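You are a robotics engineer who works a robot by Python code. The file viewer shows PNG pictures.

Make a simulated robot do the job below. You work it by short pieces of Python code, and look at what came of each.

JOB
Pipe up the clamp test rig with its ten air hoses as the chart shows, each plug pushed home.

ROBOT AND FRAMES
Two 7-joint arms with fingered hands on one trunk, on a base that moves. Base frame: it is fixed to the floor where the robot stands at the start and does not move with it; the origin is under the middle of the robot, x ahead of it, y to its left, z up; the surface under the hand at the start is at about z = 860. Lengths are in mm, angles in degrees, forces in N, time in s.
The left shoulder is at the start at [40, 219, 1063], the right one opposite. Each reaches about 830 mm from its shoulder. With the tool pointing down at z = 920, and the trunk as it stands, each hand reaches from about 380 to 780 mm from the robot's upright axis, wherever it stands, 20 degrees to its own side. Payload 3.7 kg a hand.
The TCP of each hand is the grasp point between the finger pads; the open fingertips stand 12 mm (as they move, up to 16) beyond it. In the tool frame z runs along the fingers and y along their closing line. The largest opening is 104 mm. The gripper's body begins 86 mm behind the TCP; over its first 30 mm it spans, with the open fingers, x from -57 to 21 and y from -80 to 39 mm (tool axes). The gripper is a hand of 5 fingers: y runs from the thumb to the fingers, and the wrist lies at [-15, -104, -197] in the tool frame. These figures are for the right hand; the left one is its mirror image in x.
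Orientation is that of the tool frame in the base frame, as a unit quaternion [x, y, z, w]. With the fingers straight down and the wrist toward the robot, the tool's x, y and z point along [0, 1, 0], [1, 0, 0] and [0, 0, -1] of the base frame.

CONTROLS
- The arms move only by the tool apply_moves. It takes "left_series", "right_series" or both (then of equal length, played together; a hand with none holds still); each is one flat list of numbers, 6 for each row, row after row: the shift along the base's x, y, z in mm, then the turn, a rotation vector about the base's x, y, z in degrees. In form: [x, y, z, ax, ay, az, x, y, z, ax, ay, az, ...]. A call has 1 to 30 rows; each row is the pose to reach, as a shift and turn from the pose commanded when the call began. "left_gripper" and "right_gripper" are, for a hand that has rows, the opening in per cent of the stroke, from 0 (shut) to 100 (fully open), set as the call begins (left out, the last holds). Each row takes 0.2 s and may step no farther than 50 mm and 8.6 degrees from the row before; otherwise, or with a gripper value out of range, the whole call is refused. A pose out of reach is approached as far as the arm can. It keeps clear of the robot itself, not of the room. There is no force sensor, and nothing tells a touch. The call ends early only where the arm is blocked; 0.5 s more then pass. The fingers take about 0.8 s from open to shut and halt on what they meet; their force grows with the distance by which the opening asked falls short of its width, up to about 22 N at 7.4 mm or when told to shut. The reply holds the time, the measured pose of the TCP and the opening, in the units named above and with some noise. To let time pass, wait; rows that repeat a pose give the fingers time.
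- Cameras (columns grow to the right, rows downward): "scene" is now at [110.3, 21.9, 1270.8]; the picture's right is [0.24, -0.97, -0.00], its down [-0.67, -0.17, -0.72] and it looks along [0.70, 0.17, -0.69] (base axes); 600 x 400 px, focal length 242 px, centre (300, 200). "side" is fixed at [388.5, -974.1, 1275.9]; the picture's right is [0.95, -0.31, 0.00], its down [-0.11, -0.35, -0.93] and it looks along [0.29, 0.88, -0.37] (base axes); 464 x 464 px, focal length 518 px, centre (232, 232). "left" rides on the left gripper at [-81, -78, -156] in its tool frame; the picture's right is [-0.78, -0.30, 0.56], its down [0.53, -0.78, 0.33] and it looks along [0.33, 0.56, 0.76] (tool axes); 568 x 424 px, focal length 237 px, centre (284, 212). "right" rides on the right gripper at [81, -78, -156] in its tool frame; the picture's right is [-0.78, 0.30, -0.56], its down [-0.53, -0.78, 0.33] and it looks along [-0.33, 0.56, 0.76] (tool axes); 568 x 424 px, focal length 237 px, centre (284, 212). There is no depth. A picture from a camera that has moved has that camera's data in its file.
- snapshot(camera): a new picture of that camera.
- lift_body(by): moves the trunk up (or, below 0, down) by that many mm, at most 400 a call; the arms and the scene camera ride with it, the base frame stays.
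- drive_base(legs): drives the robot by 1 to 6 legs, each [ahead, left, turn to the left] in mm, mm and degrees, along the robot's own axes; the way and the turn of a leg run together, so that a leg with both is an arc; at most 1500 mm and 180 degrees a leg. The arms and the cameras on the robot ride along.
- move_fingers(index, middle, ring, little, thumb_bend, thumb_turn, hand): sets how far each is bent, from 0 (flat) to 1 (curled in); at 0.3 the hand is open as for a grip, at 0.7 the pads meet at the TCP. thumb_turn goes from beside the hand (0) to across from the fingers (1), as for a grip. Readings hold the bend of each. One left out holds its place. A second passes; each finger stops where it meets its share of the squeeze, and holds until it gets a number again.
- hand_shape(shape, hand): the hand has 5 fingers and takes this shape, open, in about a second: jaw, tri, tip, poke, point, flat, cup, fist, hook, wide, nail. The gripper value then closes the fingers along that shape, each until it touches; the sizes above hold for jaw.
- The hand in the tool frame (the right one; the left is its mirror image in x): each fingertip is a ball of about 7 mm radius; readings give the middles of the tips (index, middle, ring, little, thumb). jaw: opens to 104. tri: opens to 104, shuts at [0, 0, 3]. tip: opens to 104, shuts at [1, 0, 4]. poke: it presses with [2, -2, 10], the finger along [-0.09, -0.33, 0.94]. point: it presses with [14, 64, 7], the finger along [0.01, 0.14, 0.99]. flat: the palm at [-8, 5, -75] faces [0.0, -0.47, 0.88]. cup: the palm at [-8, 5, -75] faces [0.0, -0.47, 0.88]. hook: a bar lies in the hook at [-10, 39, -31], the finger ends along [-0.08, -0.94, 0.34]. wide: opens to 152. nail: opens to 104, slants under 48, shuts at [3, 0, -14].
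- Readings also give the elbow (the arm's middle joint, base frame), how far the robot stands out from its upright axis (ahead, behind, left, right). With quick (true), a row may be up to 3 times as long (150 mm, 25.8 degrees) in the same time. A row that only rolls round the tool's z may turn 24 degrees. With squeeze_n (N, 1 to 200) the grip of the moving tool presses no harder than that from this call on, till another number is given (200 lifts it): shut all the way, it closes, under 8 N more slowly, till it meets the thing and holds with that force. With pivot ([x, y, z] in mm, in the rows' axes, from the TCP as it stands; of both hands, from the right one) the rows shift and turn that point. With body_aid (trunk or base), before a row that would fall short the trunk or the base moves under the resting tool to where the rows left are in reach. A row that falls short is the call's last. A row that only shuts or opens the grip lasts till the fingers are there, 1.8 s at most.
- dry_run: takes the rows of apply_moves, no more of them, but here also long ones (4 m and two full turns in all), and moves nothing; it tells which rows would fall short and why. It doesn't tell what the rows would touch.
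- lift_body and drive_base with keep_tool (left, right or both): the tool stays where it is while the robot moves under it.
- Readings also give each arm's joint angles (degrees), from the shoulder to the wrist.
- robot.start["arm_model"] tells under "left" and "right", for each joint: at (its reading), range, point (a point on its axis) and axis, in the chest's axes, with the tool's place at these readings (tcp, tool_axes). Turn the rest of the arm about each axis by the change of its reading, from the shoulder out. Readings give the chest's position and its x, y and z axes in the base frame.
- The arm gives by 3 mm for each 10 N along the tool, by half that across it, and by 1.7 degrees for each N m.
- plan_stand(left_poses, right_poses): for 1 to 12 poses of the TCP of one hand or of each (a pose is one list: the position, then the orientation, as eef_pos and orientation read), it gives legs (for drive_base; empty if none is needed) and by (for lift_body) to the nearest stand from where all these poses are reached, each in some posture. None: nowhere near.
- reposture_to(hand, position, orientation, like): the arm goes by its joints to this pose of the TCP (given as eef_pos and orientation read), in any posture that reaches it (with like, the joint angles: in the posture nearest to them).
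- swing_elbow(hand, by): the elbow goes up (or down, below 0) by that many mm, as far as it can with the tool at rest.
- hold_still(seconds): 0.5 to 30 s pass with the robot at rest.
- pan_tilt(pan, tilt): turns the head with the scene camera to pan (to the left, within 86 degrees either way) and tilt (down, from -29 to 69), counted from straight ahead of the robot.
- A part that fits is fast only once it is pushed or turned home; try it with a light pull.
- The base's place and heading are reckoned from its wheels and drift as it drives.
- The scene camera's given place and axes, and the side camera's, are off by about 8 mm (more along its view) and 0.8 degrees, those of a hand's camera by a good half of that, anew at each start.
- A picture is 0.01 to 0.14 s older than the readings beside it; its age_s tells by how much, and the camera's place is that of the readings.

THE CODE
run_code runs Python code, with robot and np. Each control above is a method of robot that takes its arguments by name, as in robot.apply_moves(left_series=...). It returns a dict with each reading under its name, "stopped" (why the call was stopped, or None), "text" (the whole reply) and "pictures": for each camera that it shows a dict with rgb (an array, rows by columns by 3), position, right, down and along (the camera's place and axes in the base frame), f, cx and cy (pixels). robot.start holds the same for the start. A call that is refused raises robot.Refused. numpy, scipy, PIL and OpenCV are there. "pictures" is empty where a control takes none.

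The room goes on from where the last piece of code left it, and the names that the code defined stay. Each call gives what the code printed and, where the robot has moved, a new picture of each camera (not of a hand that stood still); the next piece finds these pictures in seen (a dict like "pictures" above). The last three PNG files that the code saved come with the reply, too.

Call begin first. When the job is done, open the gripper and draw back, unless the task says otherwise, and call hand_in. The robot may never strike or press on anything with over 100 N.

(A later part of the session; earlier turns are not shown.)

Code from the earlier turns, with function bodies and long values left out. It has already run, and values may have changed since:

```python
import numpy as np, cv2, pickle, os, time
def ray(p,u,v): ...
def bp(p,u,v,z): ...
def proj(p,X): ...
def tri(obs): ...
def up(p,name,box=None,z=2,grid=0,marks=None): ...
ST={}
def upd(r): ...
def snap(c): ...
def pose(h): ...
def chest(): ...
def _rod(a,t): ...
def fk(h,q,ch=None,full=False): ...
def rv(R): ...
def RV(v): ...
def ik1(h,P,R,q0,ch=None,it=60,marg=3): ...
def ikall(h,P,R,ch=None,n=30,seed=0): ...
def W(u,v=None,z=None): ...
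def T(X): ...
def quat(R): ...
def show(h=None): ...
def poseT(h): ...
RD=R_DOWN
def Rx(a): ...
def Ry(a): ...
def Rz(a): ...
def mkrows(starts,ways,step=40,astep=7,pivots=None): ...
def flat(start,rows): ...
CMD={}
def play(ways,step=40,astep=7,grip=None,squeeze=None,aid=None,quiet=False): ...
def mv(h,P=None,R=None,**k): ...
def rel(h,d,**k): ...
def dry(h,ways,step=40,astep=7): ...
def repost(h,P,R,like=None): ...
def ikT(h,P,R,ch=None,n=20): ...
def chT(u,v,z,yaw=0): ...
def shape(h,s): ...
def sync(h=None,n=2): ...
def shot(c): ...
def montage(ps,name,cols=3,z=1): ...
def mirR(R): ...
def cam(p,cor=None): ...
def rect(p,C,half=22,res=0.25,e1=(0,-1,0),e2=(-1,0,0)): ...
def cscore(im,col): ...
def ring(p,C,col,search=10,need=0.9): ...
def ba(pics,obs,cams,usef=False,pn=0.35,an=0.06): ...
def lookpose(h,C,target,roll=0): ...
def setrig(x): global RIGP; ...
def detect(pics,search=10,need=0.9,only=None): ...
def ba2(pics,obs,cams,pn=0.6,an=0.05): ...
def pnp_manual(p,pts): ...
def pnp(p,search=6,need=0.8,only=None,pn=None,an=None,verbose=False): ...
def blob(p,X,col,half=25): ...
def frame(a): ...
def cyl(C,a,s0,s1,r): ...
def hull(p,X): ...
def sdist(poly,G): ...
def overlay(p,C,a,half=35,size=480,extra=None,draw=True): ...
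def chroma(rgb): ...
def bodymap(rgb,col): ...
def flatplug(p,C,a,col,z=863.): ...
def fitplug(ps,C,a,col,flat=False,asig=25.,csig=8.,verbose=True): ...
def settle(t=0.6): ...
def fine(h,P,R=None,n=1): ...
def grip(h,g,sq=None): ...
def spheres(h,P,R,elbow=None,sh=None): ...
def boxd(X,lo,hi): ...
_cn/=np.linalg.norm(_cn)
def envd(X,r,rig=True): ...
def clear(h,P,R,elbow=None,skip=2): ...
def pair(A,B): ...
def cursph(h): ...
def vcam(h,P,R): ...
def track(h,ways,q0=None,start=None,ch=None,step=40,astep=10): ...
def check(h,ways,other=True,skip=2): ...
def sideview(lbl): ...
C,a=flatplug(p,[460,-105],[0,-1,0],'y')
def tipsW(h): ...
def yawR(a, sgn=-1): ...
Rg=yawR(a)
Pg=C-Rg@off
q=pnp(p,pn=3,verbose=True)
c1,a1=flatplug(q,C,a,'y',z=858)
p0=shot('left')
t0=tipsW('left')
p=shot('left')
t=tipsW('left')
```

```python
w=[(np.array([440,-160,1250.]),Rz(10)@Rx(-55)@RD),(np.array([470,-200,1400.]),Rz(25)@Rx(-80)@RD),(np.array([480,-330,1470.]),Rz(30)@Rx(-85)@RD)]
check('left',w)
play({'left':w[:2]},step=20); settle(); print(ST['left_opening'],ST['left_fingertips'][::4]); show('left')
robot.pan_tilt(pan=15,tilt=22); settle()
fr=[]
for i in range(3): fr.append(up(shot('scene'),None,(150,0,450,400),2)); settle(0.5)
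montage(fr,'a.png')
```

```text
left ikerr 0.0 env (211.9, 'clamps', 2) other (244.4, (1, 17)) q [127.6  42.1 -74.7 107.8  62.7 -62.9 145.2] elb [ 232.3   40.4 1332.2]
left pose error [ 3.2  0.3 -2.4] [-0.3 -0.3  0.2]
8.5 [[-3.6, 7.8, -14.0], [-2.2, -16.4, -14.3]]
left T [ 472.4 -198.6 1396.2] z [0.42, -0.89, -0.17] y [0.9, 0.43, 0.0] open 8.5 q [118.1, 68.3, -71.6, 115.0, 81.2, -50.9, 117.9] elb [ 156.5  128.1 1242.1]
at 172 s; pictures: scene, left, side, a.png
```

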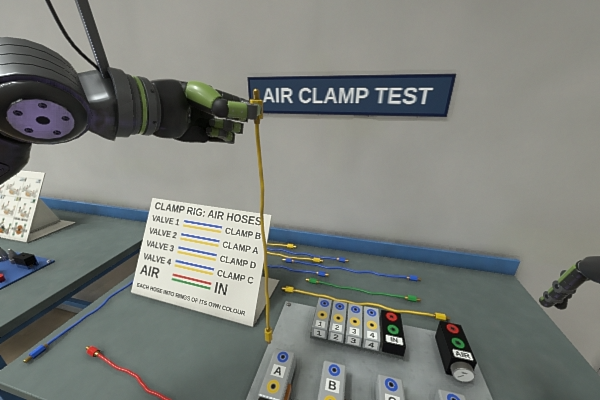

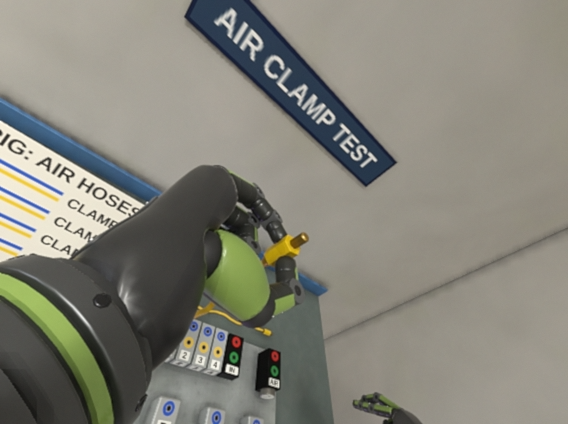

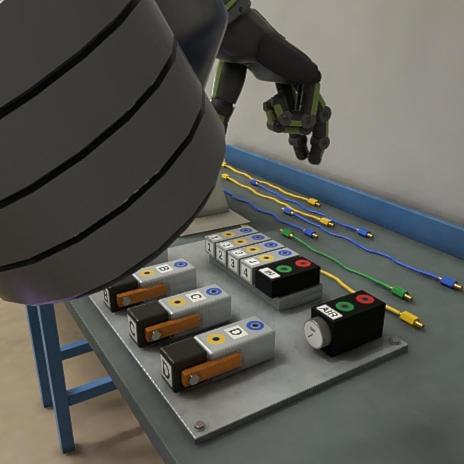

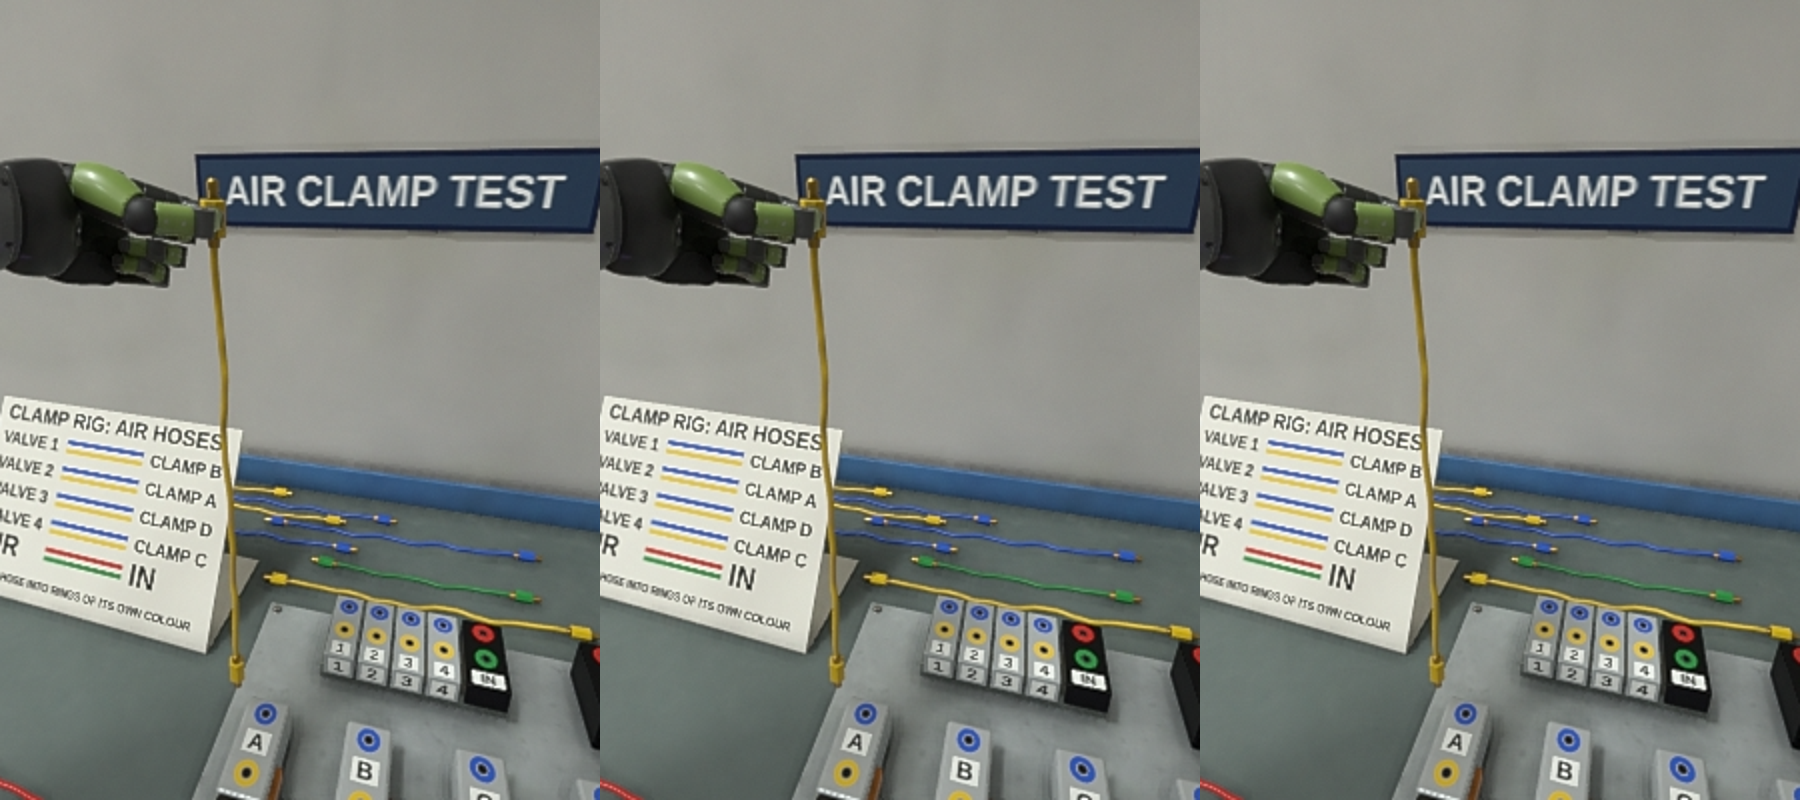

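```python
w=[(np.array([470,60,1380.]),Rz(25)@Rx(-80)@RD),(np.array([470,150,1310.]),Rz(25)@Rx(-75)@RD),(np.array([470,130,1200.]),Rz(10)@Rx(-60)@RD),(np.array([470,30,1050.]),Rx(-35)@RD),(np.array([470,-90,920.]),Rx(-10)@RD)]
check('left',w)
def bestik(h,P,R,ch):
    o=ikT(h,np.array(P,float),R,ch,n=14)
    o=[x for x in o if x[2][2]>950]
    return (round(o[0][0]),o[0][1],T(o[0][2])) if o else None
for P,yaw in (([400,-700,843],-90),([400,-830,843],-90),([400,-700,843],-60),([500,-700,843],-90),([400,-700,843],90),([400,-830,843],90),([650,-720,843],0)):
    print(P,yaw,bestik('right',P,Rz(yaw)@RD,chT(0,-378,1160)))
for ch in ((200,-200,1100),(200,-100,1100),(220,-100,1060),(150,-100,1060)):
    print(ch,[bestik('right',P,Ry(t)@RD,chT(*ch)) for P,t in (([960,-88,843],0),([960,-88,843],-20),([920,-305,843],0))])
robot.pan_tilt(pan=-80,tilt=20); settle()
```

```text
left ikerr 0.0 env (75.2, 'table', 2) other (356.8, (1, 17)) q [ 83.   74.7 -94.8 117.   58.9 -49.   57.2] elb [ 141.1  141.2 1162.1]
[400, -700, 843] -90 (9, array([  83.6,   52.3, -106. ,  113.7,   61.6, -106. ,  154.1]), array([ 244.9, -836.6, 1132.2]))
[400, -830, 843] -90 (17, array([ 74.7,  70.5, -94.8, 108.5,  50.9, -98.4, 131.9]), array([ 157.5, -889.7, 1126.4]))
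[400, -700, 843] -60 (18, array([  80.6,   61. , -105.1,  124.3,   43.5,  -96.8,  128.9]), array([ 205.3, -865.4, 1128. ]))
[500, -700, 843] -90 (17, array([  87.7,   40.5, -109.3,   89.1,   65.1,  -98.2,  141.7]), array([ 290.5, -789.2, 1144.3]))
[400, -700, 843] 90 (45, array([ 51.3,  70.5, -63.2,  93.7, 113.8, -70. , -78.3]), array([ 139. , -890.4, 1091.2]))
[400, -830, 843] 90 (31, array([ 50.9,  72.7, -60.3,  71. , 119.4, -83.6, -99.7]), array([ 130. , -895. , 1098.5]))
[650, -720, 843] 0 (62, array([ 68.5,  44.4, -74.4,  63.5,  62.1, -48.8,  23.9]), array([ 263.2, -805.4, 1078. ]))
(200, -200, 1100) [None, None, (31, array([  88.1,    8.1, -103.1,   38.2, -103.4,   49.4, -140.3]), array([ 554., -445., 1086.]))]
(200, -100, 1100) [None, (12, array([  78.5,  -10.8,  -88. ,   21. , -144.2,   38.2, -121.7]), array([ 539.5, -240.2, 1040.7])), (42, array([ 74.8,  19. , -63.7,  43.7,  50.6, -59.3,  24.1]), array([ 535.1, -405.8, 1029.7]))]
(220, -100, 1060) [None, (21, array([  87.1,   -1.8, -101.9,   42.7, -136.7,   46.6, -109.2]), array([ 573.4, -289.8, 1041.2])), (48, array([ 91.7,  26.4, -98.8,  55.6,  74.6, -52.9,  36.9]), array([ 550.4, -442.8, 1067. ]))]
(150, -100, 1060) [None, None, None]
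at 177 s; pictures: scene, side
```

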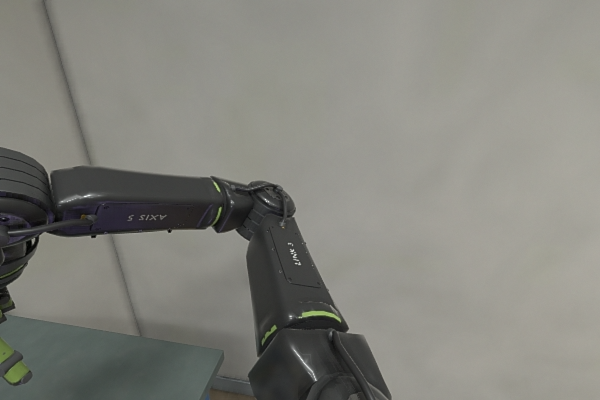

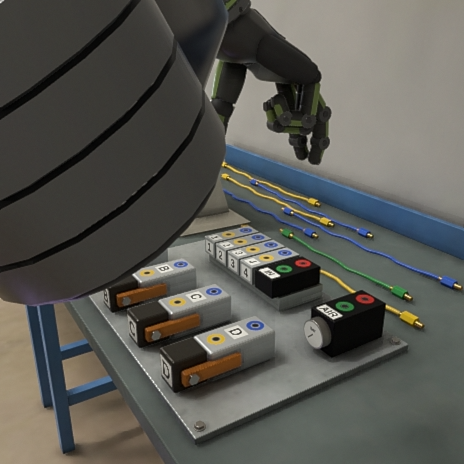

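```python
lib10=r'''
BL,BR=22.,7.7
ZP=857.;ZT=849.5
def envd(X,r,rig=True):
    D={'table':boxd(X,(285,-885,815),(1000,400,850)),'rim':boxd(X,(985,-885,850),(1010,400,915)),'wall':1030-X[:,0],'wallR':X[:,1]+1200}
    face=(X-[562,0,850])@_cn
    b_=np.maximum(np.maximum(face,X[:,0]-(775-(X[:,2]-850)*0.13)),X[:,2]-1122);vv=np.maximum(-105-X[:,1],X[:,1]-335)
    D['chart']=np.where((b_>0)&(vv>0),np.hypot(b_,vv),np.maximum(b_,vv))
    if rig:
        D['valves']=boxd(X,(545,-470,850),(648,-258,917));D['air']=boxd(X,(548,-606,850),(652,-560,917))
        D['clamps']=np.min([boxd(X,(345,-216-110*i-28,850),(490,-216-110*i+23,905)) for i in range(4)],0)
    return {k:v-r for k,v in D.items()}
def tipsW(h):
    P,R=poseT(h); return np.array([P+R@np.array(t) for t in ST[h+'_fingertips']])
def grip(h,g,sq=None): return rel(h,[0,0,0],grip=g,squeeze=sq,quiet=True)
def look(X):
    cp,cR=chest();d=cR.T@(W(X)-cp)-[60,0,210]
    upd(robot.pan_tilt(pan=float(np.clip(np.degrees(np.arctan2(d[1],d[0])),-85,85)),tilt=float(np.clip(np.degrees(np.arctan2(-d[2],np.hypot(d[0],d[1]))),-28,50))))
def blobs(p,col,dist,X=None,rad=80):
    """plug-sized colour blobs: list of (u,v,area)"""
    p=cam(p);S=bodymap(p['rgb'],col);Z=3
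    S=cv2.resize(S,None,fx=Z,fy=Z,interpolation=cv2.INTER_CUBIC)
    mx=cv2.resize(p['rgb'].max(2).astype(np.float32),None,fx=Z,fy=Z)
    m=((S>22)&(S>{'y':0.42,'b':0.3,'r':0.4,'g':0.25}[col]*mx)).astype(np.uint8)
    k=max(3,int(10.5*p['f']/dist*Z))|1
    m=cv2.morphologyEx(m,cv2.MORPH_OPEN,cv2.getStructuringElement(cv2.MORPH_ELLIPSE,(k,k)))
    n,lab,stt,cen=cv2.connectedComponentsWithStats(m)
    out=[((c[0]+.5)/Z,(c[1]+.5)/Z,stt[i+1,4]/Z/Z*(dist/p['f'])**2) for i,c in enumerate(cen[1:])]
    if X is not None:
        uv=proj(p,X);out=sorted([o for o in out if np.hypot(o[0]-uv[0],o[1]-uv[1])<rad*p['f']/dist],key=lambda o:np.hypot(o[0]-uv[0],o[1]-uv[1]))
    return out
def findplug(ps,X,col,rad=60,a=(0,0,-1)):
    import itertools
    ps=[cam(p) for p in ps];X=np.asarray(X,float)
    c=[blobs(p,col,(X-p['position'])@p['along'],X,rad)[:5] for p in ps];best=None
    use=[i for i in range(len(ps)) if c[i]]
    if len(use)<2: print('not found',c);return None
    for cmb in itertools.product(*[c[i] for i in use]):
        Y,e=tri([(ps[i],o[0],o[1]) for i,o in zip(use,cmb)])
        emm=max(ee*np.linalg.norm(Y-ps[i]['position'])/ps[i]['f'] for ee,i in zip(e,use))
        sc_=emm+0.08*np.linalg.norm(Y-X)
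        if best is None or sc_<best[0]: best=(sc_,Y,emm)
    print('blob',best[1],'err',round(best[2],1),[ps[i]['cam'] for i in use])
    return fitplug([ps[i] for i in use],best[1],a,col)
'''
open('lib10.py','w').write(lib10); exec(lib10)
mv('left',[480,-330,1480],Rz(30)@Rx(-85)@RD,step=20)
RI=Rx(25)@RD
check('right',[(np.array([480,-400,1050.]),RI)])
mv('right',[480,-400,1050.],RI,grip=45); look([480,-330,1050]); settle(1.0)
pr=pnp(shot('right'),verbose=True); psn=pnp(shot('scene'),14,0.7,verbose=True); psd=pnp(shot('side'),8,0.7,verbose=True)
t=tipsW('left'); X0=(t[0]+t[4])/2-[0,0,447]; print(X0)
C,a=findplug([pr,psn],X0,'y')
montage([overlay(p,C,a,40,420) for p in (pr,psn,psd)],'a.png')
```

```text
left pose error [ 2.6  2.4 -1.9] [0.  0.1 0.3]
right ikerr 0.0 env (147.3, 'valves', 2) other (206.5, (17, 10)) q [  97.8   38.5  -90.5  116.6 -117.8   64.   -85.3] elb [ 296.  -779.3 1213.5]
right rings 14 dx [-0.94, 0.07, -0.23, 0.03, 0.04, -0.02] rms 0.03
scene rings 17 dx [-0.08, 0.14, -0.24, 0.01, 0.01, 0.01] rms 0.02
side rings 16 dx [0.14, 0.35, 0.12, 0.02, -0.01, -0.01] rms 0.04
[ 471.  -317.  1035.5]
blob [ 476.4 -322.5 1037.9] err 7.6 ['right', 'scene']
plug [ 478.4 -318.2 1042.8] [-0.043, -0.078, -0.996] rms 0.319
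at 190 s; pictures: scene, right, left, side, a.png
```

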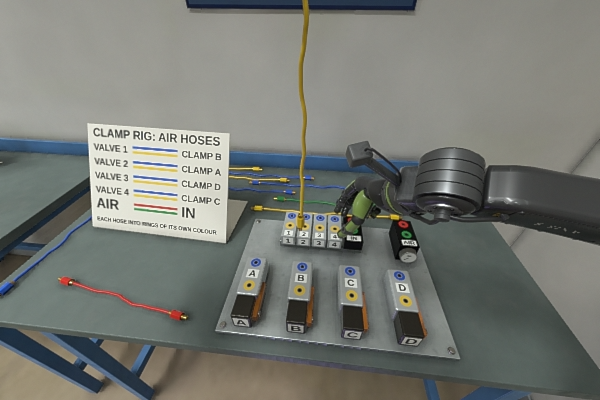

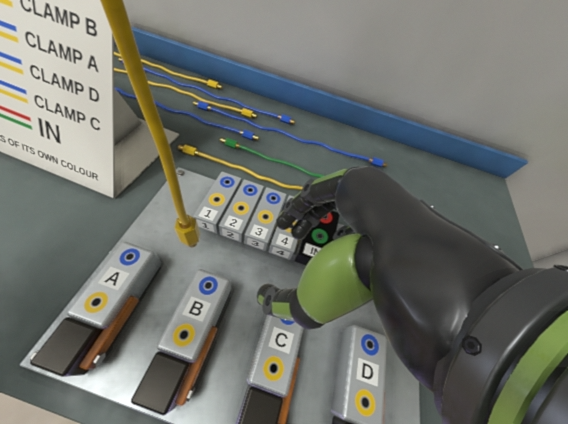

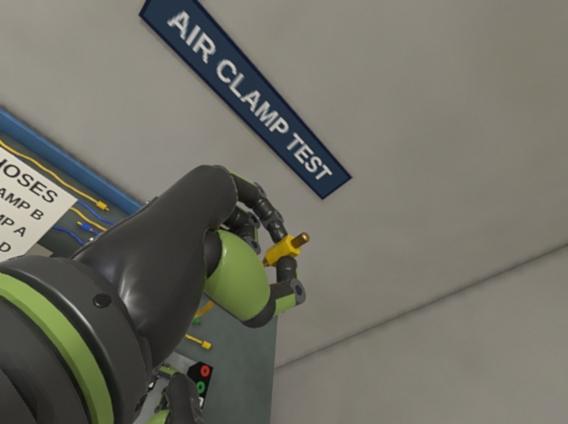

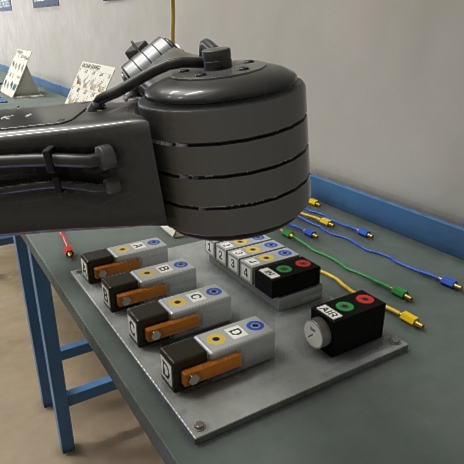

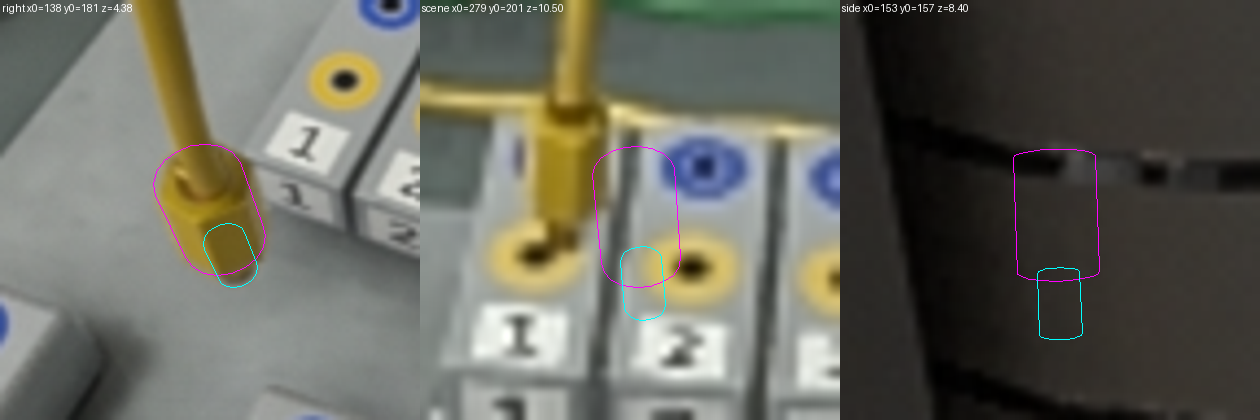

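```python
for i in range(6):
    p=shot('right'); print(blobs(p,'y',190,C,40)[:1],ST['clock']); settle(0.5)
play({'left':[(np.array([460,-330,1560.]),Rz(30)@Rx(-85)@RD)],'right':[(np.array([460,-400,1130.]),RI)]},step=10)
settle(1.0)
for i in range(6):
    p=shot('right'); print(blobs(p,'y',190,C+[-20,0,80],40)[:1],ST['clock']); settle(0.5)
pr=pnp(shot('right'),verbose=True); psn=pnp(shot('scene'),14,0.7,verbose=True)
t=tipsW('left'); X0=(t[0]+t[4])/2-[0,0,447]; print(X0)
C,a=findplug([pr,psn],X0,'y',30)
montage([overlay(p,C,a,40,420) for p in (pr,psn)],'a.png')
```

```text
[(np.float64(186.2993451491209), np.float64(229.8003060716065), np.float64(335.26817807187473))] 187.9
[(np.float64(186.24805140088475), np.float64(230.01836247454534), np.float64(339.8501049129168))] 193.7
[(np.float64(186.2248520710059), np.float64(230.01282051282053), np.float64(338.77621580954747))] 194.2
[(np.float64(186.2368864546029), np.float64(230.03289797064812), np.float64(339.8501049129168))] 194.7
[(np.float64(186.26879672732403), np.float64(230.06023416560868), np.float64(338.3466601681998))] 195.2
[(np.float64(186.2736260643164), np.float64(230.02860460206884), np.float64(339.13417884400394))] 195.7
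left pose error [ 1.3 -1.1 -3.3] [-0.1  0.1  0.2]
[(np.float64(191.33734629261468), np.float64(230.11320963110225), np.float64(324.09973139683467))] 200.2
[(np.float64(191.3488475177305), np.float64(230.08665780141845), np.float64(323.0258422934654))] 200.7
[(np.float64(191.32969561989606), np.float64(230.05664439495175), np.float64(321.45080494185726))] 201.2
[(np.float64(191.31140644777008), np.float64(230.01269451269454), np.float64(320.5201010522705))] 201.7
[(np.float64(191.33930414270972), np.float64(229.937343358396), np.float64(323.7417683623782))] 202.2
[(np.float64(191.3810890360559), np.float64(230.1147902869757), np.float64(324.3145092175085))] 202.7
right rings 15 dx [-0.33, -0.39, -1.18, 0.05, 0.0, 0.0] rms 0.02
scene rings 20 dx [0.07, 0.26, -0.34, 0.02, -0.0, 0.01] rms 0.02
[ 450.2 -320.5 1114.5]
blob [ 457.2 -324.1 1124.6] err 0.3 ['right', 'scene']
plug [ 457.1 -324.  1123.4] [0.003, 0.001, -1.0] rms 0.127
at 203 s; pictures: scene, right, left, side, a.png
```

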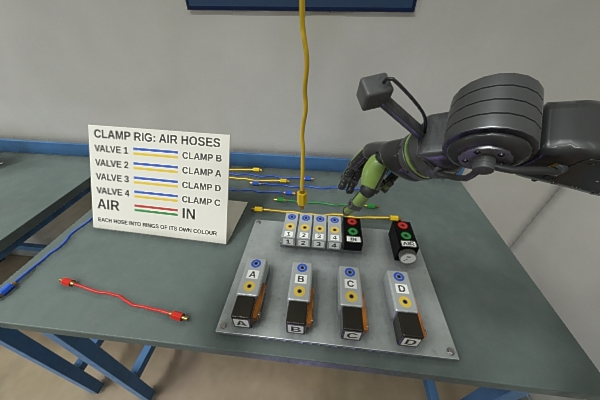

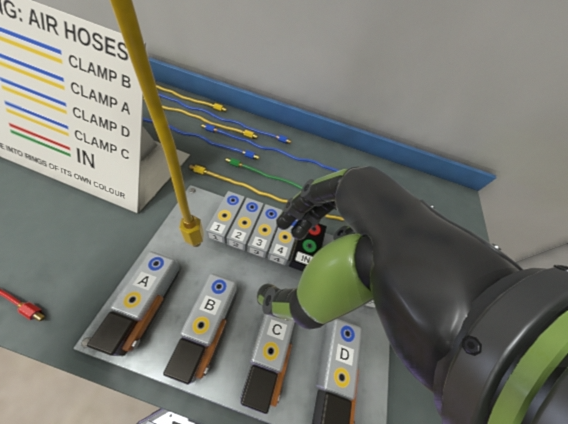

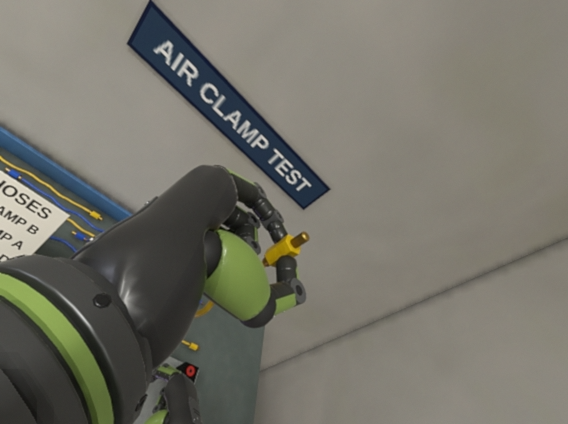

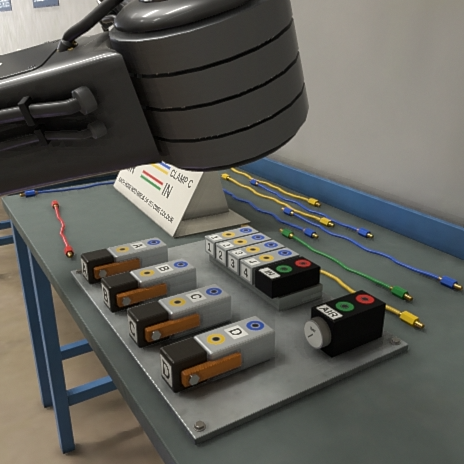

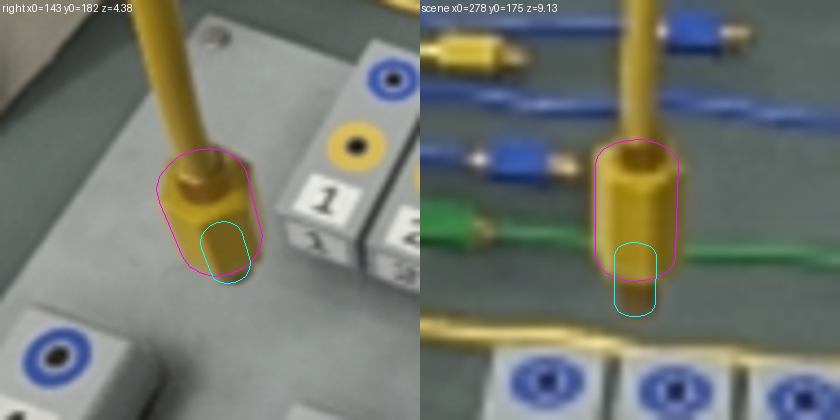

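```python
lib11=r'''
def real(p0,q):
    """tool pose of the hand whose camera took p0, corrected by the ring fit q"""
    a=cam(p0);Ra=np.array([a['right'],a['down'],a['along']]).T;Rb=np.array([q['right'],q['down'],q['along']]).T
    D=Rb@Ra.T;P,R=p0['pose']
    return q['position']+D@(P-a['position']),D@R
def realpose(h,verbose=False):
    p=shot(h);q=pnp(p,4,verbose=verbose);P,R=real(p,q);q['real']=(P,R)
    return P,R,q
'''
open('lib11.py','w').write(lib11); exec(lib11)
sync('right'); P0_=CMD['right'][0].copy()
for d in ([0,0,0],[0,0,0],[1,0,0],[2,0,0],[3,0,0],[3,1,0],[3,2,0],[3,2,-1],[3,2,-2],[3,2,-4],[3,2,-6],[2,2,-6],[1,1,-6],[1,0,-6],[1,0,-6]):
    mv('right',P0_+d,quiet=True); m1=poseT('right')[0]; settle(0.5); P,R,q=realpose('right')
    print(d,'err',m1-P0_-d,poseT('right')[0]-P0_-d,'real-read',P-poseT('right')[0],ST['right_joint angles'])
```

```text
[0, 0, 0] err [0. 0. 0.] [0. 0. 0.] real-read [-0.3  0.5  1.2] [106.0, 38.9, -84.0, 117.1, -106.2, 70.4, -87.9]
[0, 0, 0] err [0. 0. 0.] [0. 0. 0.] real-read [-0.3  0.5  1.2] [106.0, 38.9, -84.0, 117.1, -106.2, 70.4, -87.9]
[1, 0, 0] err [ 0.8  0.1 -0.6] [ 0.8  0.1 -0.7] real-read [0.  0.4 1.7] [105.9, 38.9, -84.1, 116.9, -106.2, 70.3, -88.0]
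[2, 0, 0] err [-0.3 -0.6 -1.7] [-0.4 -0.5 -1.8] real-read [1.1 0.1 1.3] [105.9, 38.8, -84.1, 116.6, -106.2, 70.3, -88.2]
[3, 0, 0] err [-1.3 -0.5 -1.8] [-1.3 -0.5 -1.8] real-read [1.  0.  1.3] [105.9, 38.8, -84.1, 116.6, -106.2, 70.3, -88.2]
[3, 1, 0] err [ 1.7 -0.5  0. ] [ 1.7 -0.5  0.1] real-read [-0.1 -0.6 -0. ] [105.9, 38.5, -84.0, 116.3, -106.1, 70.3, -88.3]
[3, 2, 0] err [-0.2 -0.9  0.1] [-0.2 -0.9  0.1] real-read [-0.2 -0.9  0.7] [105.9, 38.3, -84.0, 116.2, -106.2, 70.3, -88.2]
[3, 2, -1] err [ 1.4  0.4 -0.1] [ 1.4  0.3 -0.2] real-read [-1.1  0.5  0.2] [105.8, 38.3, -84.1, 116.2, -106.3, 70.2, -88.2]
[3, 2, -2] err [ 1.3  0.4 -0.2] [ 1.2  0.3 -0.3] real-read [-0.4  1.1  0.1] [105.7, 38.4, -84.2, 116.3, -106.5, 70.2, -88.1]
[3, 2, -4] err [0.4 0.2 0.4] [0.6 0.  0.3] real-read [-0.1  1.   0.2] [105.5, 38.5, -84.3, 116.6, -106.8, 70.1, -87.9]
[3, 2, -6] err [ 0.1  0.7 -1. ] [ 0.1  0.6 -1.1] real-read [ 0.3  1.3 -0.1] [105.2, 38.5, -84.4, 116.7, -107.2, 69.9, -87.8]
[2, 2, -6] err [ 1.  -1.5 -2. ] [ 1.  -1.6 -2. ] real-read [-0.  -0.4  0.9] [105.2, 38.6, -84.4, 117.0, -107.2, 70.0, -87.6]
[1, 1, -6] err [ 0.1 -0.4 -0.5] [-0.  -0.4 -0.5] real-read [ 0.2 -0.1 -0. ] [105.2, 38.8, -84.4, 117.2, -107.2, 70.0, -87.6]
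[1, 0, -6] err [ 0.4 -0.7  0.4] [ 0.8 -0.6  0.3] real-read [-0.6  0.5  0.8] [105.3, 39.0, -84.3, 117.3, -107.0, 70.1, -87.8]
[1, 0, -6] err [ 0.8 -0.6  0.2] [ 0.7 -0.6  0.2] real-read [-0.6  0.6  0.8] [105.3, 39.0, -84.3, 117.3, -107.0, 70.1, -87.8]
at 221 s; pictures: scene, right, side
```

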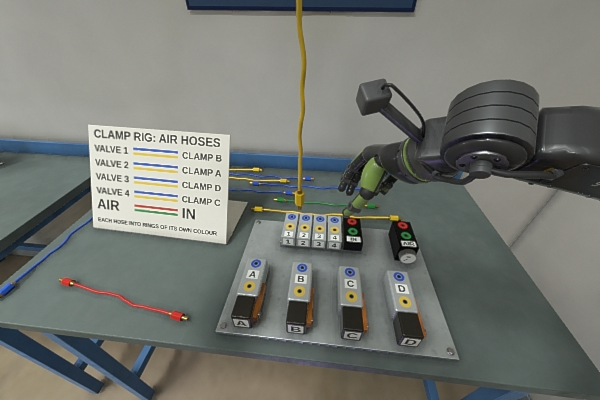

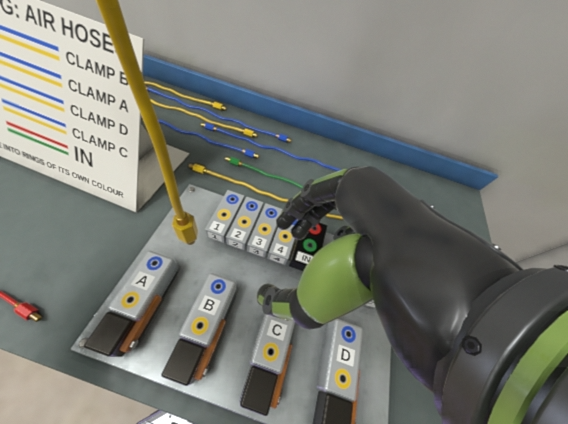

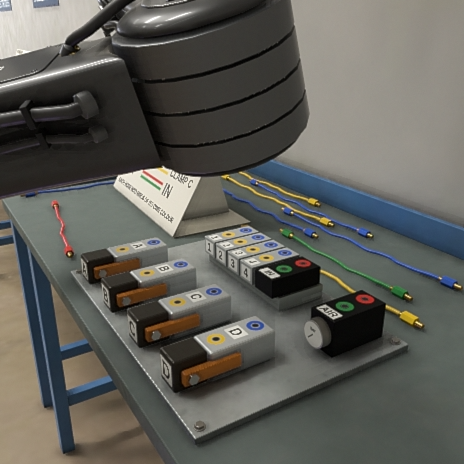

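```python
G=np.array([0,1,3.5])
P,R,pr=realpose('right'); psn=pnp(shot('scene'),6,0.7)
C,a=findplug([pr,psn],C,'y',30); show('left')
Pt=C+[0,0,3]-RI@G
mv('right',Pt+[0,-25,0],RI,step=15); mv('right',Pt,RI,step=10,quiet=True); settle()
P,R,pr=realpose('right'); psn=pnp(shot('scene'),6,0.7)
C2,a2=fitplug([pr,psn],C,a,'y')
print('plug in tool',R.T@(C2-P),R.T@a2, ST['right_fingertips'])
montage([overlay(p,C2,a2,50,520,tipsW('right')[[0,1,4]]) for p in (pr,psn)],'a.png')
```

```text
blob [ 457.2 -319.7 1123. ] err 0.1 ['right', 'scene']
plug [ 457.3 -319.4 1121.1] [-0.011, -0.021, -1.0] rms 0.172
left T [ 461.5 -331.1 1556.7] z [0.5, -0.86, -0.09] y [0.86, 0.51, -0.0] open 8.2 q [134.8, 35.6, -70.0, 93.4, 71.8, -68.5, 135.2] elb [ 225.     9.6 1373.9]
plug [ 452.4 -319.5 1132.7] [0.171, 0.003, -0.985] rms 0.24
plug in tool [ 4.3 -5.6 -3.9] [-0.4  0.2  0.9] [[8.1, 29.8, 3.3], [-9.3, 31.9, 3.8], [-25.7, -6.7, -55.1], [-36.0, -7.8, -61.9], [0.5, -30.6, 3.0]]
at 225 s; pictures: scene, right, side, a.png
```

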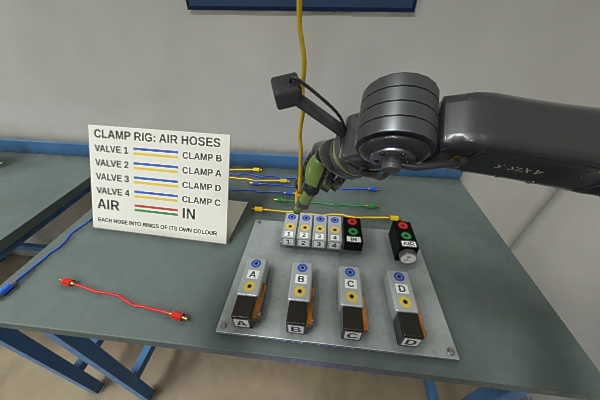

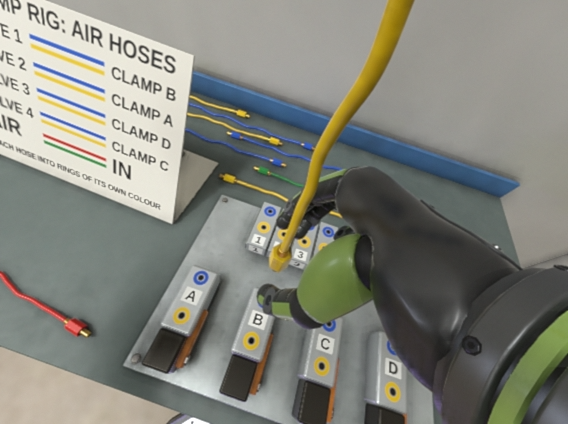

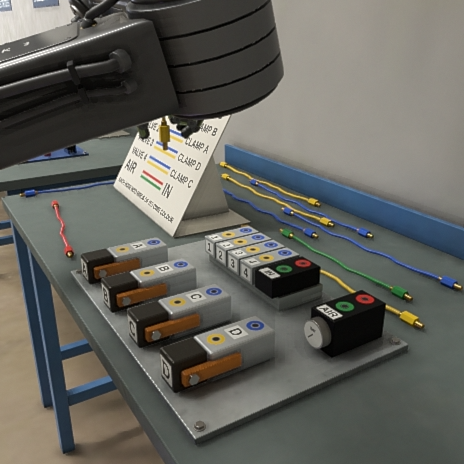

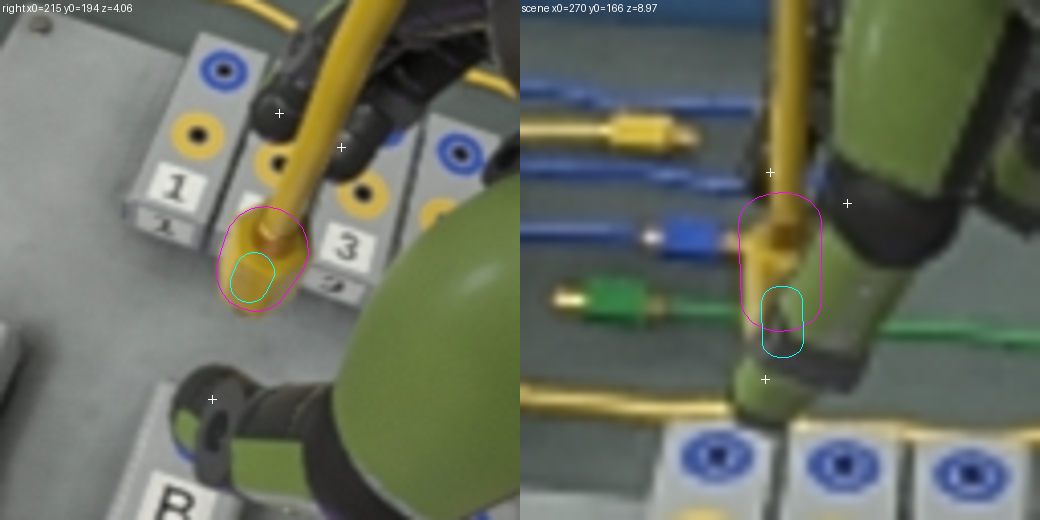

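```python
psd=pnp(shot('side'),4,0.7)
C2,a2=fitplug([pr,psd],C,a,'y'); print('plug in tool',R.T@(C2-P),R.T@a2)
im=[overlay(p,C2,a2,40,400,tipsW('right')[[0,1,4]]) for p in (pr,psd)]
grip('right',22,10); grip('right',0,10); settle(); print(ST['right_opening'],ST['right_fingertips'])
P,R,pr=realpose('right'); psd=pnp(shot('side'),4,0.7)
im+=[overlay(p,C2,a2,40,400,tipsW('right')[[0,1,4]]) for p in (pr,psd)]
grip('right',0,200); settle(); print(ST['right_opening'],ST['right_fingertips'])
P,R,pr=realpose('right'); psd=pnp(shot('side'),4,0.7)
im+=[overlay(p,C2,a2,40,400,tipsW('right')[[0,1,4]]) for p in (pr,psd)]
montage([im[i] for i in (0,2,4,1,3,5)],'a.png',3)
```

```text
plug [ 457.  -319.8 1122. ] [0.051, 0.003, -0.999] rms 0.263
plug in tool [-0.5 -1.1  5.7] [-0.4  0.   0.9]
8.9 [[7.8, 8.9, 4.7], [-8.7, 11.8, 4.0], [-24.2, -6.6, -63.4], [-36.9, -7.5, -69.1], [0.9, -12.4, 2.9]]
7.1 [[8.3, 7.9, 4.2], [-8.1, 11.2, 4.5], [-24.6, -3.9, -64.2], [-36.8, -6.5, -69.4], [0.6, -9.8, 2.5]]
at 230 s; pictures: scene, right, side, a.png
```

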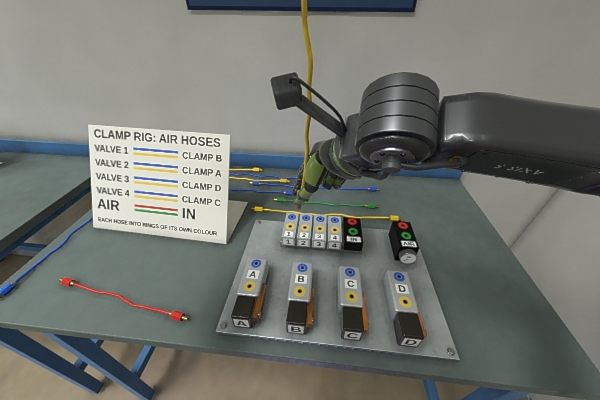

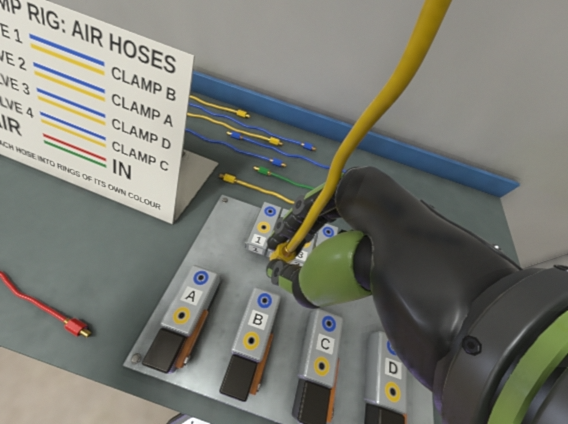

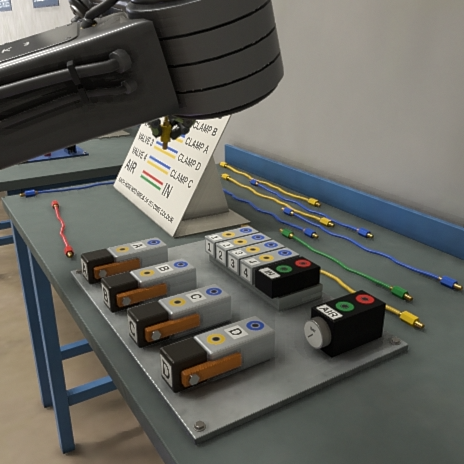

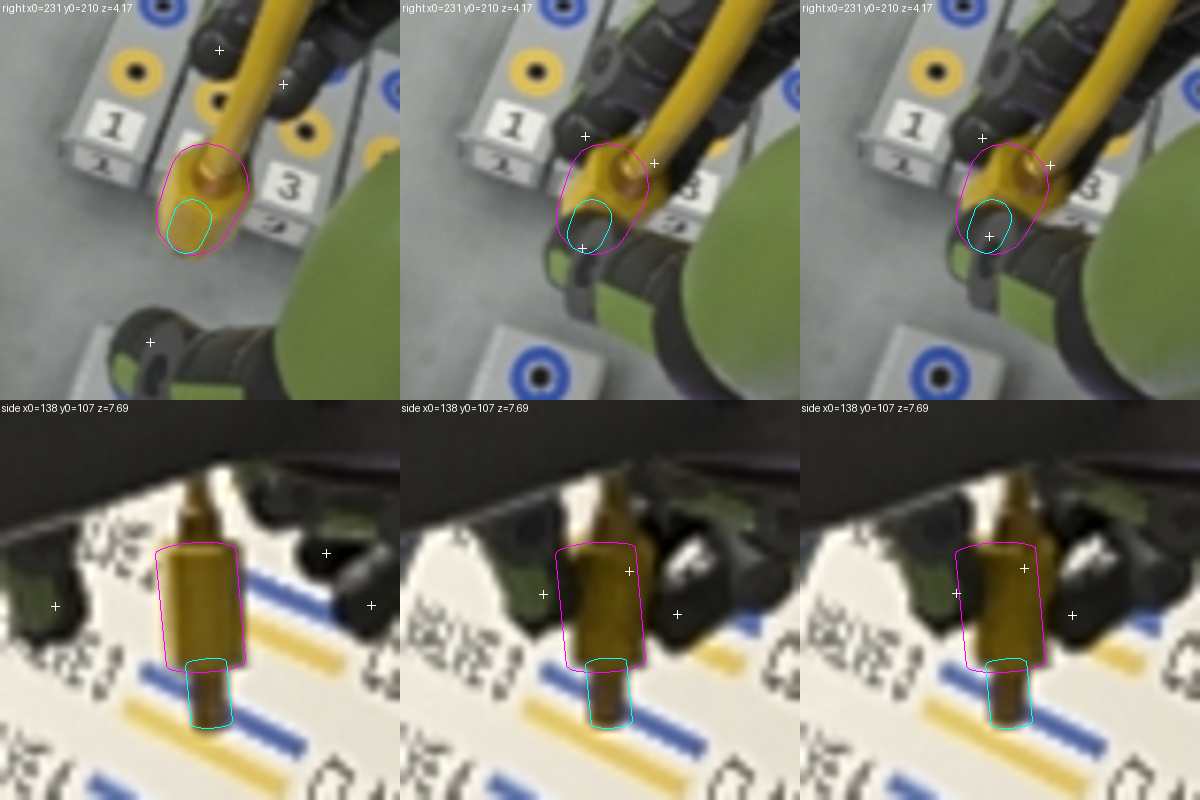

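```python
mv('right',[460,-330,1150],RI,step=15)
upd(robot.lift_body(by=1222-ST['chest position'][2])); sync(); show()
RH=Ry(-15)@Rx(-5)@RD
wr=[(np.array([480,-420,1270.]),Ry(-10)@Rx(10)@RD),(np.array([500,-480,1300.]),RH)]
wl=[(np.array([480,-230,1540.]),Rz(20)@Rx(-70)@RD),(np.array([500,-190,1330.]),Ry(-15)@Rx(-10)@RD)]
check('right',wr);check('left',wl)
play({'left':wl,'right':wr},step=20); look([500,-330,1250]); settle(); show()
```

```text
left T [ 462.7 -328.2 1599.3] z [0.5, -0.86, -0.09] y [0.86, 0.5, -0.0] open 8.2 q [135.9, 35.7, -71.0, 92.9, 72.6, -67.9, 135.0] elb [ 220.2   10.7 1416.2]
right T [ 460.6 -331.1 1193.9] z [0.0, 0.42, -0.91] y [1.0, -0.0, 0.0] open 7.1 q [109.5, 25.4, -83.5, 109.4, -105.5, 74.3, -82.1] elb [ 318.7 -715.1 1321.2]
right ikerr 0.0 env (317.9, 'valves', 2) other (139.1, (17, 10)) q [ 126.1   32.3  -87.6  103.4 -105.8   90.9 -111.8] elb [ 263.5 -748.2 1387.4]
left ikerr 0.0 env (301.4, 'chart', 2) other (74.1, (17, 17)) q [123.6  51.1 -80.7 103.6  82.2 -81.3  57.4] elb [ 216.5   77.  1343.4]
left T [ 500.9 -191.3 1331.2] z [0.25, -0.17, -0.95] y [0.97, -0.0, 0.25] open 8.8 q [123.2, 50.6, -79.2, 103.1, 82.4, -82.6, 56.9] elb [ 217.4   74.6 1341.6]
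right T [ 498.2 -480.4 1301.1] z [0.26, -0.09, -0.96] y [0.97, -0.0, 0.26] open 5.6 q [126.2, 31.9, -86.5, 103.2, -105.5, 92.1, -111.9] elb [ 265.4 -749.3 1386.9]
at 239 s; pictures: scene, right, left, side
```

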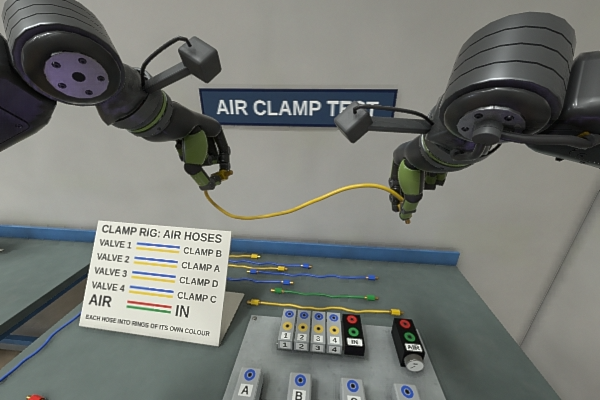

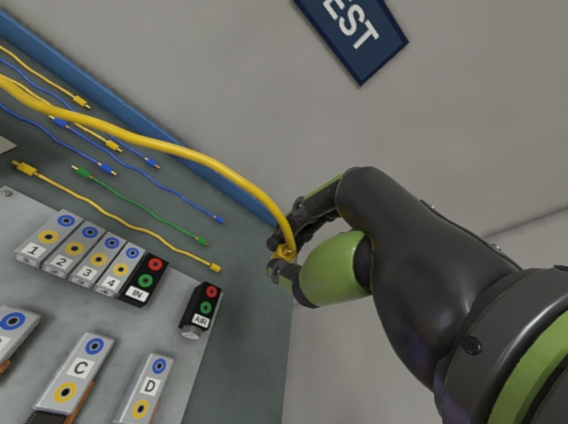

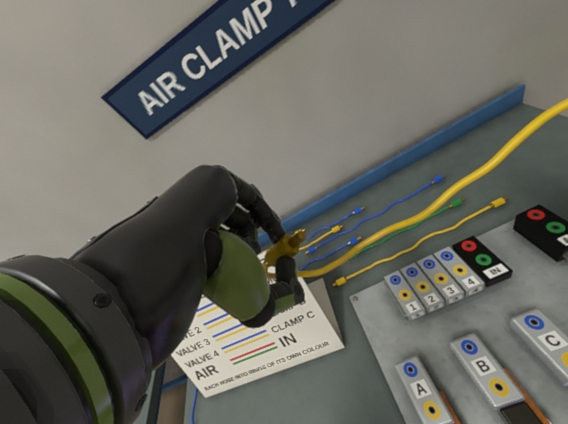

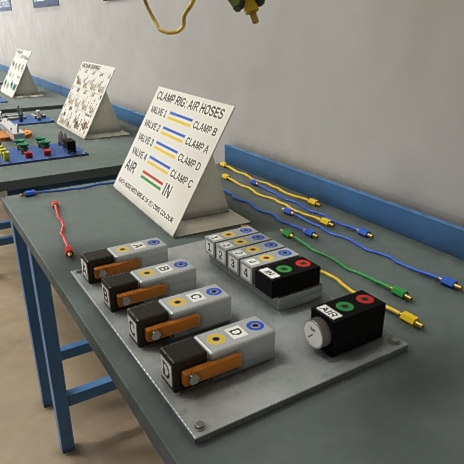

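```python
wr=[(np.array([480,-450,1400.]),Ry(-25)@Rx(0)@RD)]
wl=[(np.array([480,-330,1080.]),Rx(-35)@RD)]
check('right',wr);check('left',wl)
play({'left':wl,'right':wr},step=25); settle(); a_=shot('scene')
grip('left',45); mv('left',[480,-270,1080.],Rx(-25)@RD); shape('left','tri'); grip('left',45); look([480,-400,1200]); settle(); show()
up(a_,'a.png',None,1)
```

```text
right ikerr 0.0 env (392.1, 'wallR', 23) other (72.8, (17, 17)) q [ 133.4   28.3  -81.3   98.  -106.2   91.8 -111.7] elb [ 246.1 -729.9 1421.3]
left ikerr 0.0 env (174.7, 'valves', 10) other (61.8, (17, 17)) q [ 91.1  48.8 -88.7 120.   59.3 -52.4  94.3] elb [ 263.1   66.4 1225.2]
left pose error [ 1.  -4.2  0.4] [-0.1 -0.4 -0.3]
left pose error [ 0.9 -2.6  1.6] [-0.1 -0.1 -0.2]
left T [ 479.4 -273.9 1081.9] z [0.0, -0.42, -0.91] y [1.0, -0.0, 0.0] open 47.4 q [96.4, 53.9, -90.4, 120.9, 66.0, -58.7, 83.4] elb [ 241.9   87.8 1241.6]
right T [ 478.3 -449.7 1399.7] z [0.42, 0.0, -0.91] y [0.91, -0.01, 0.42] open 0.3 q [134.4, 28.4, -81.8, 98.3, -105.4, 91.8, -111.1] elb [ 243.4 -729.7 1424.4]
at 253 s; pictures: scene, right, left, side, a.png
```

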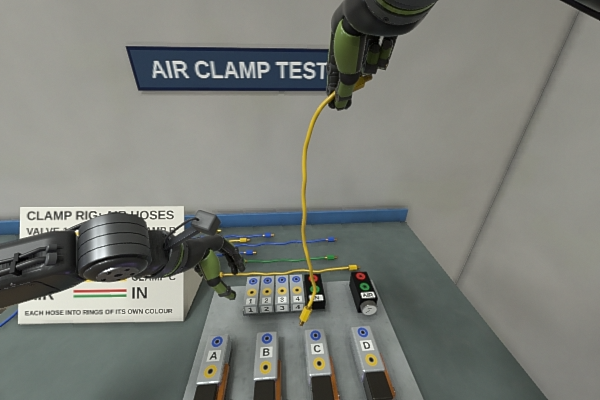

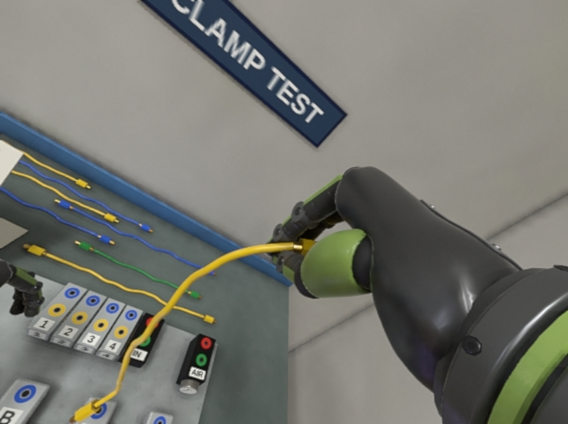

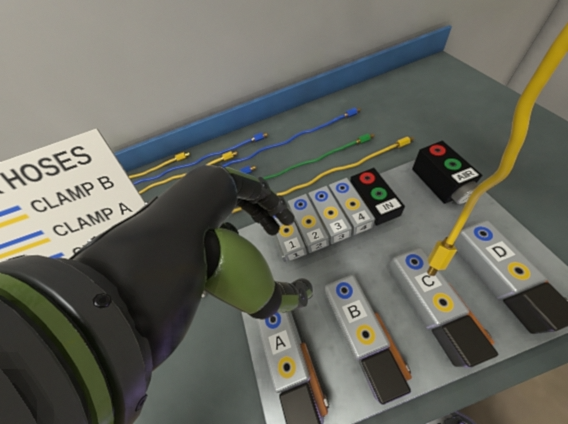

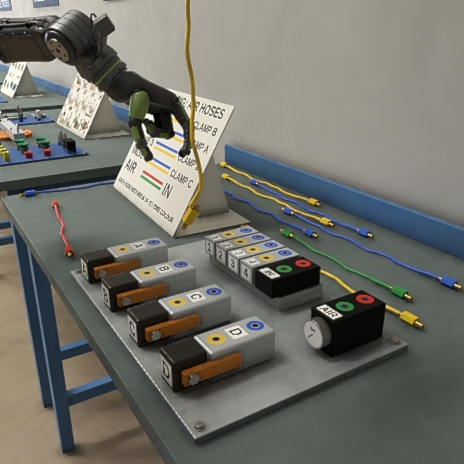

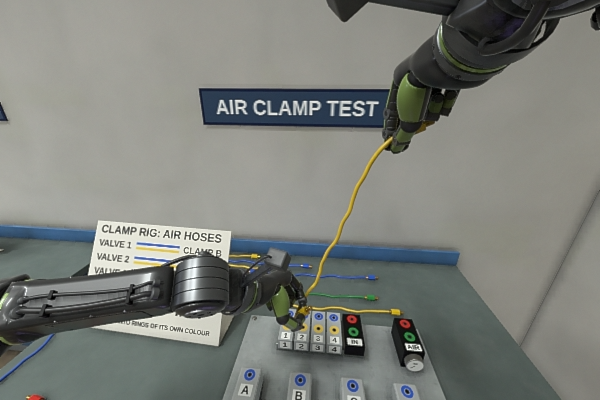

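```python
print(ST['right_fingertips'],ST['right_bend'])
P,R=poseT('right')
montage([overlay(shot(c),P,None,60,560,tipsW('right')[[0,1,4]]) for c in ('right','scene')],'a.png')
```

```text
[[8.8, 3.8, 3.6], [-8.8, 2.9, 1.5], [-25.1, -4.2, -66.4], [-38.0, -6.2, -70.9], [1.3, -0.5, 1.3]] [0.71, 0.71, 1.0, 1.0, 0.73, 1.0]
at 256 s; pictures: a.png
```

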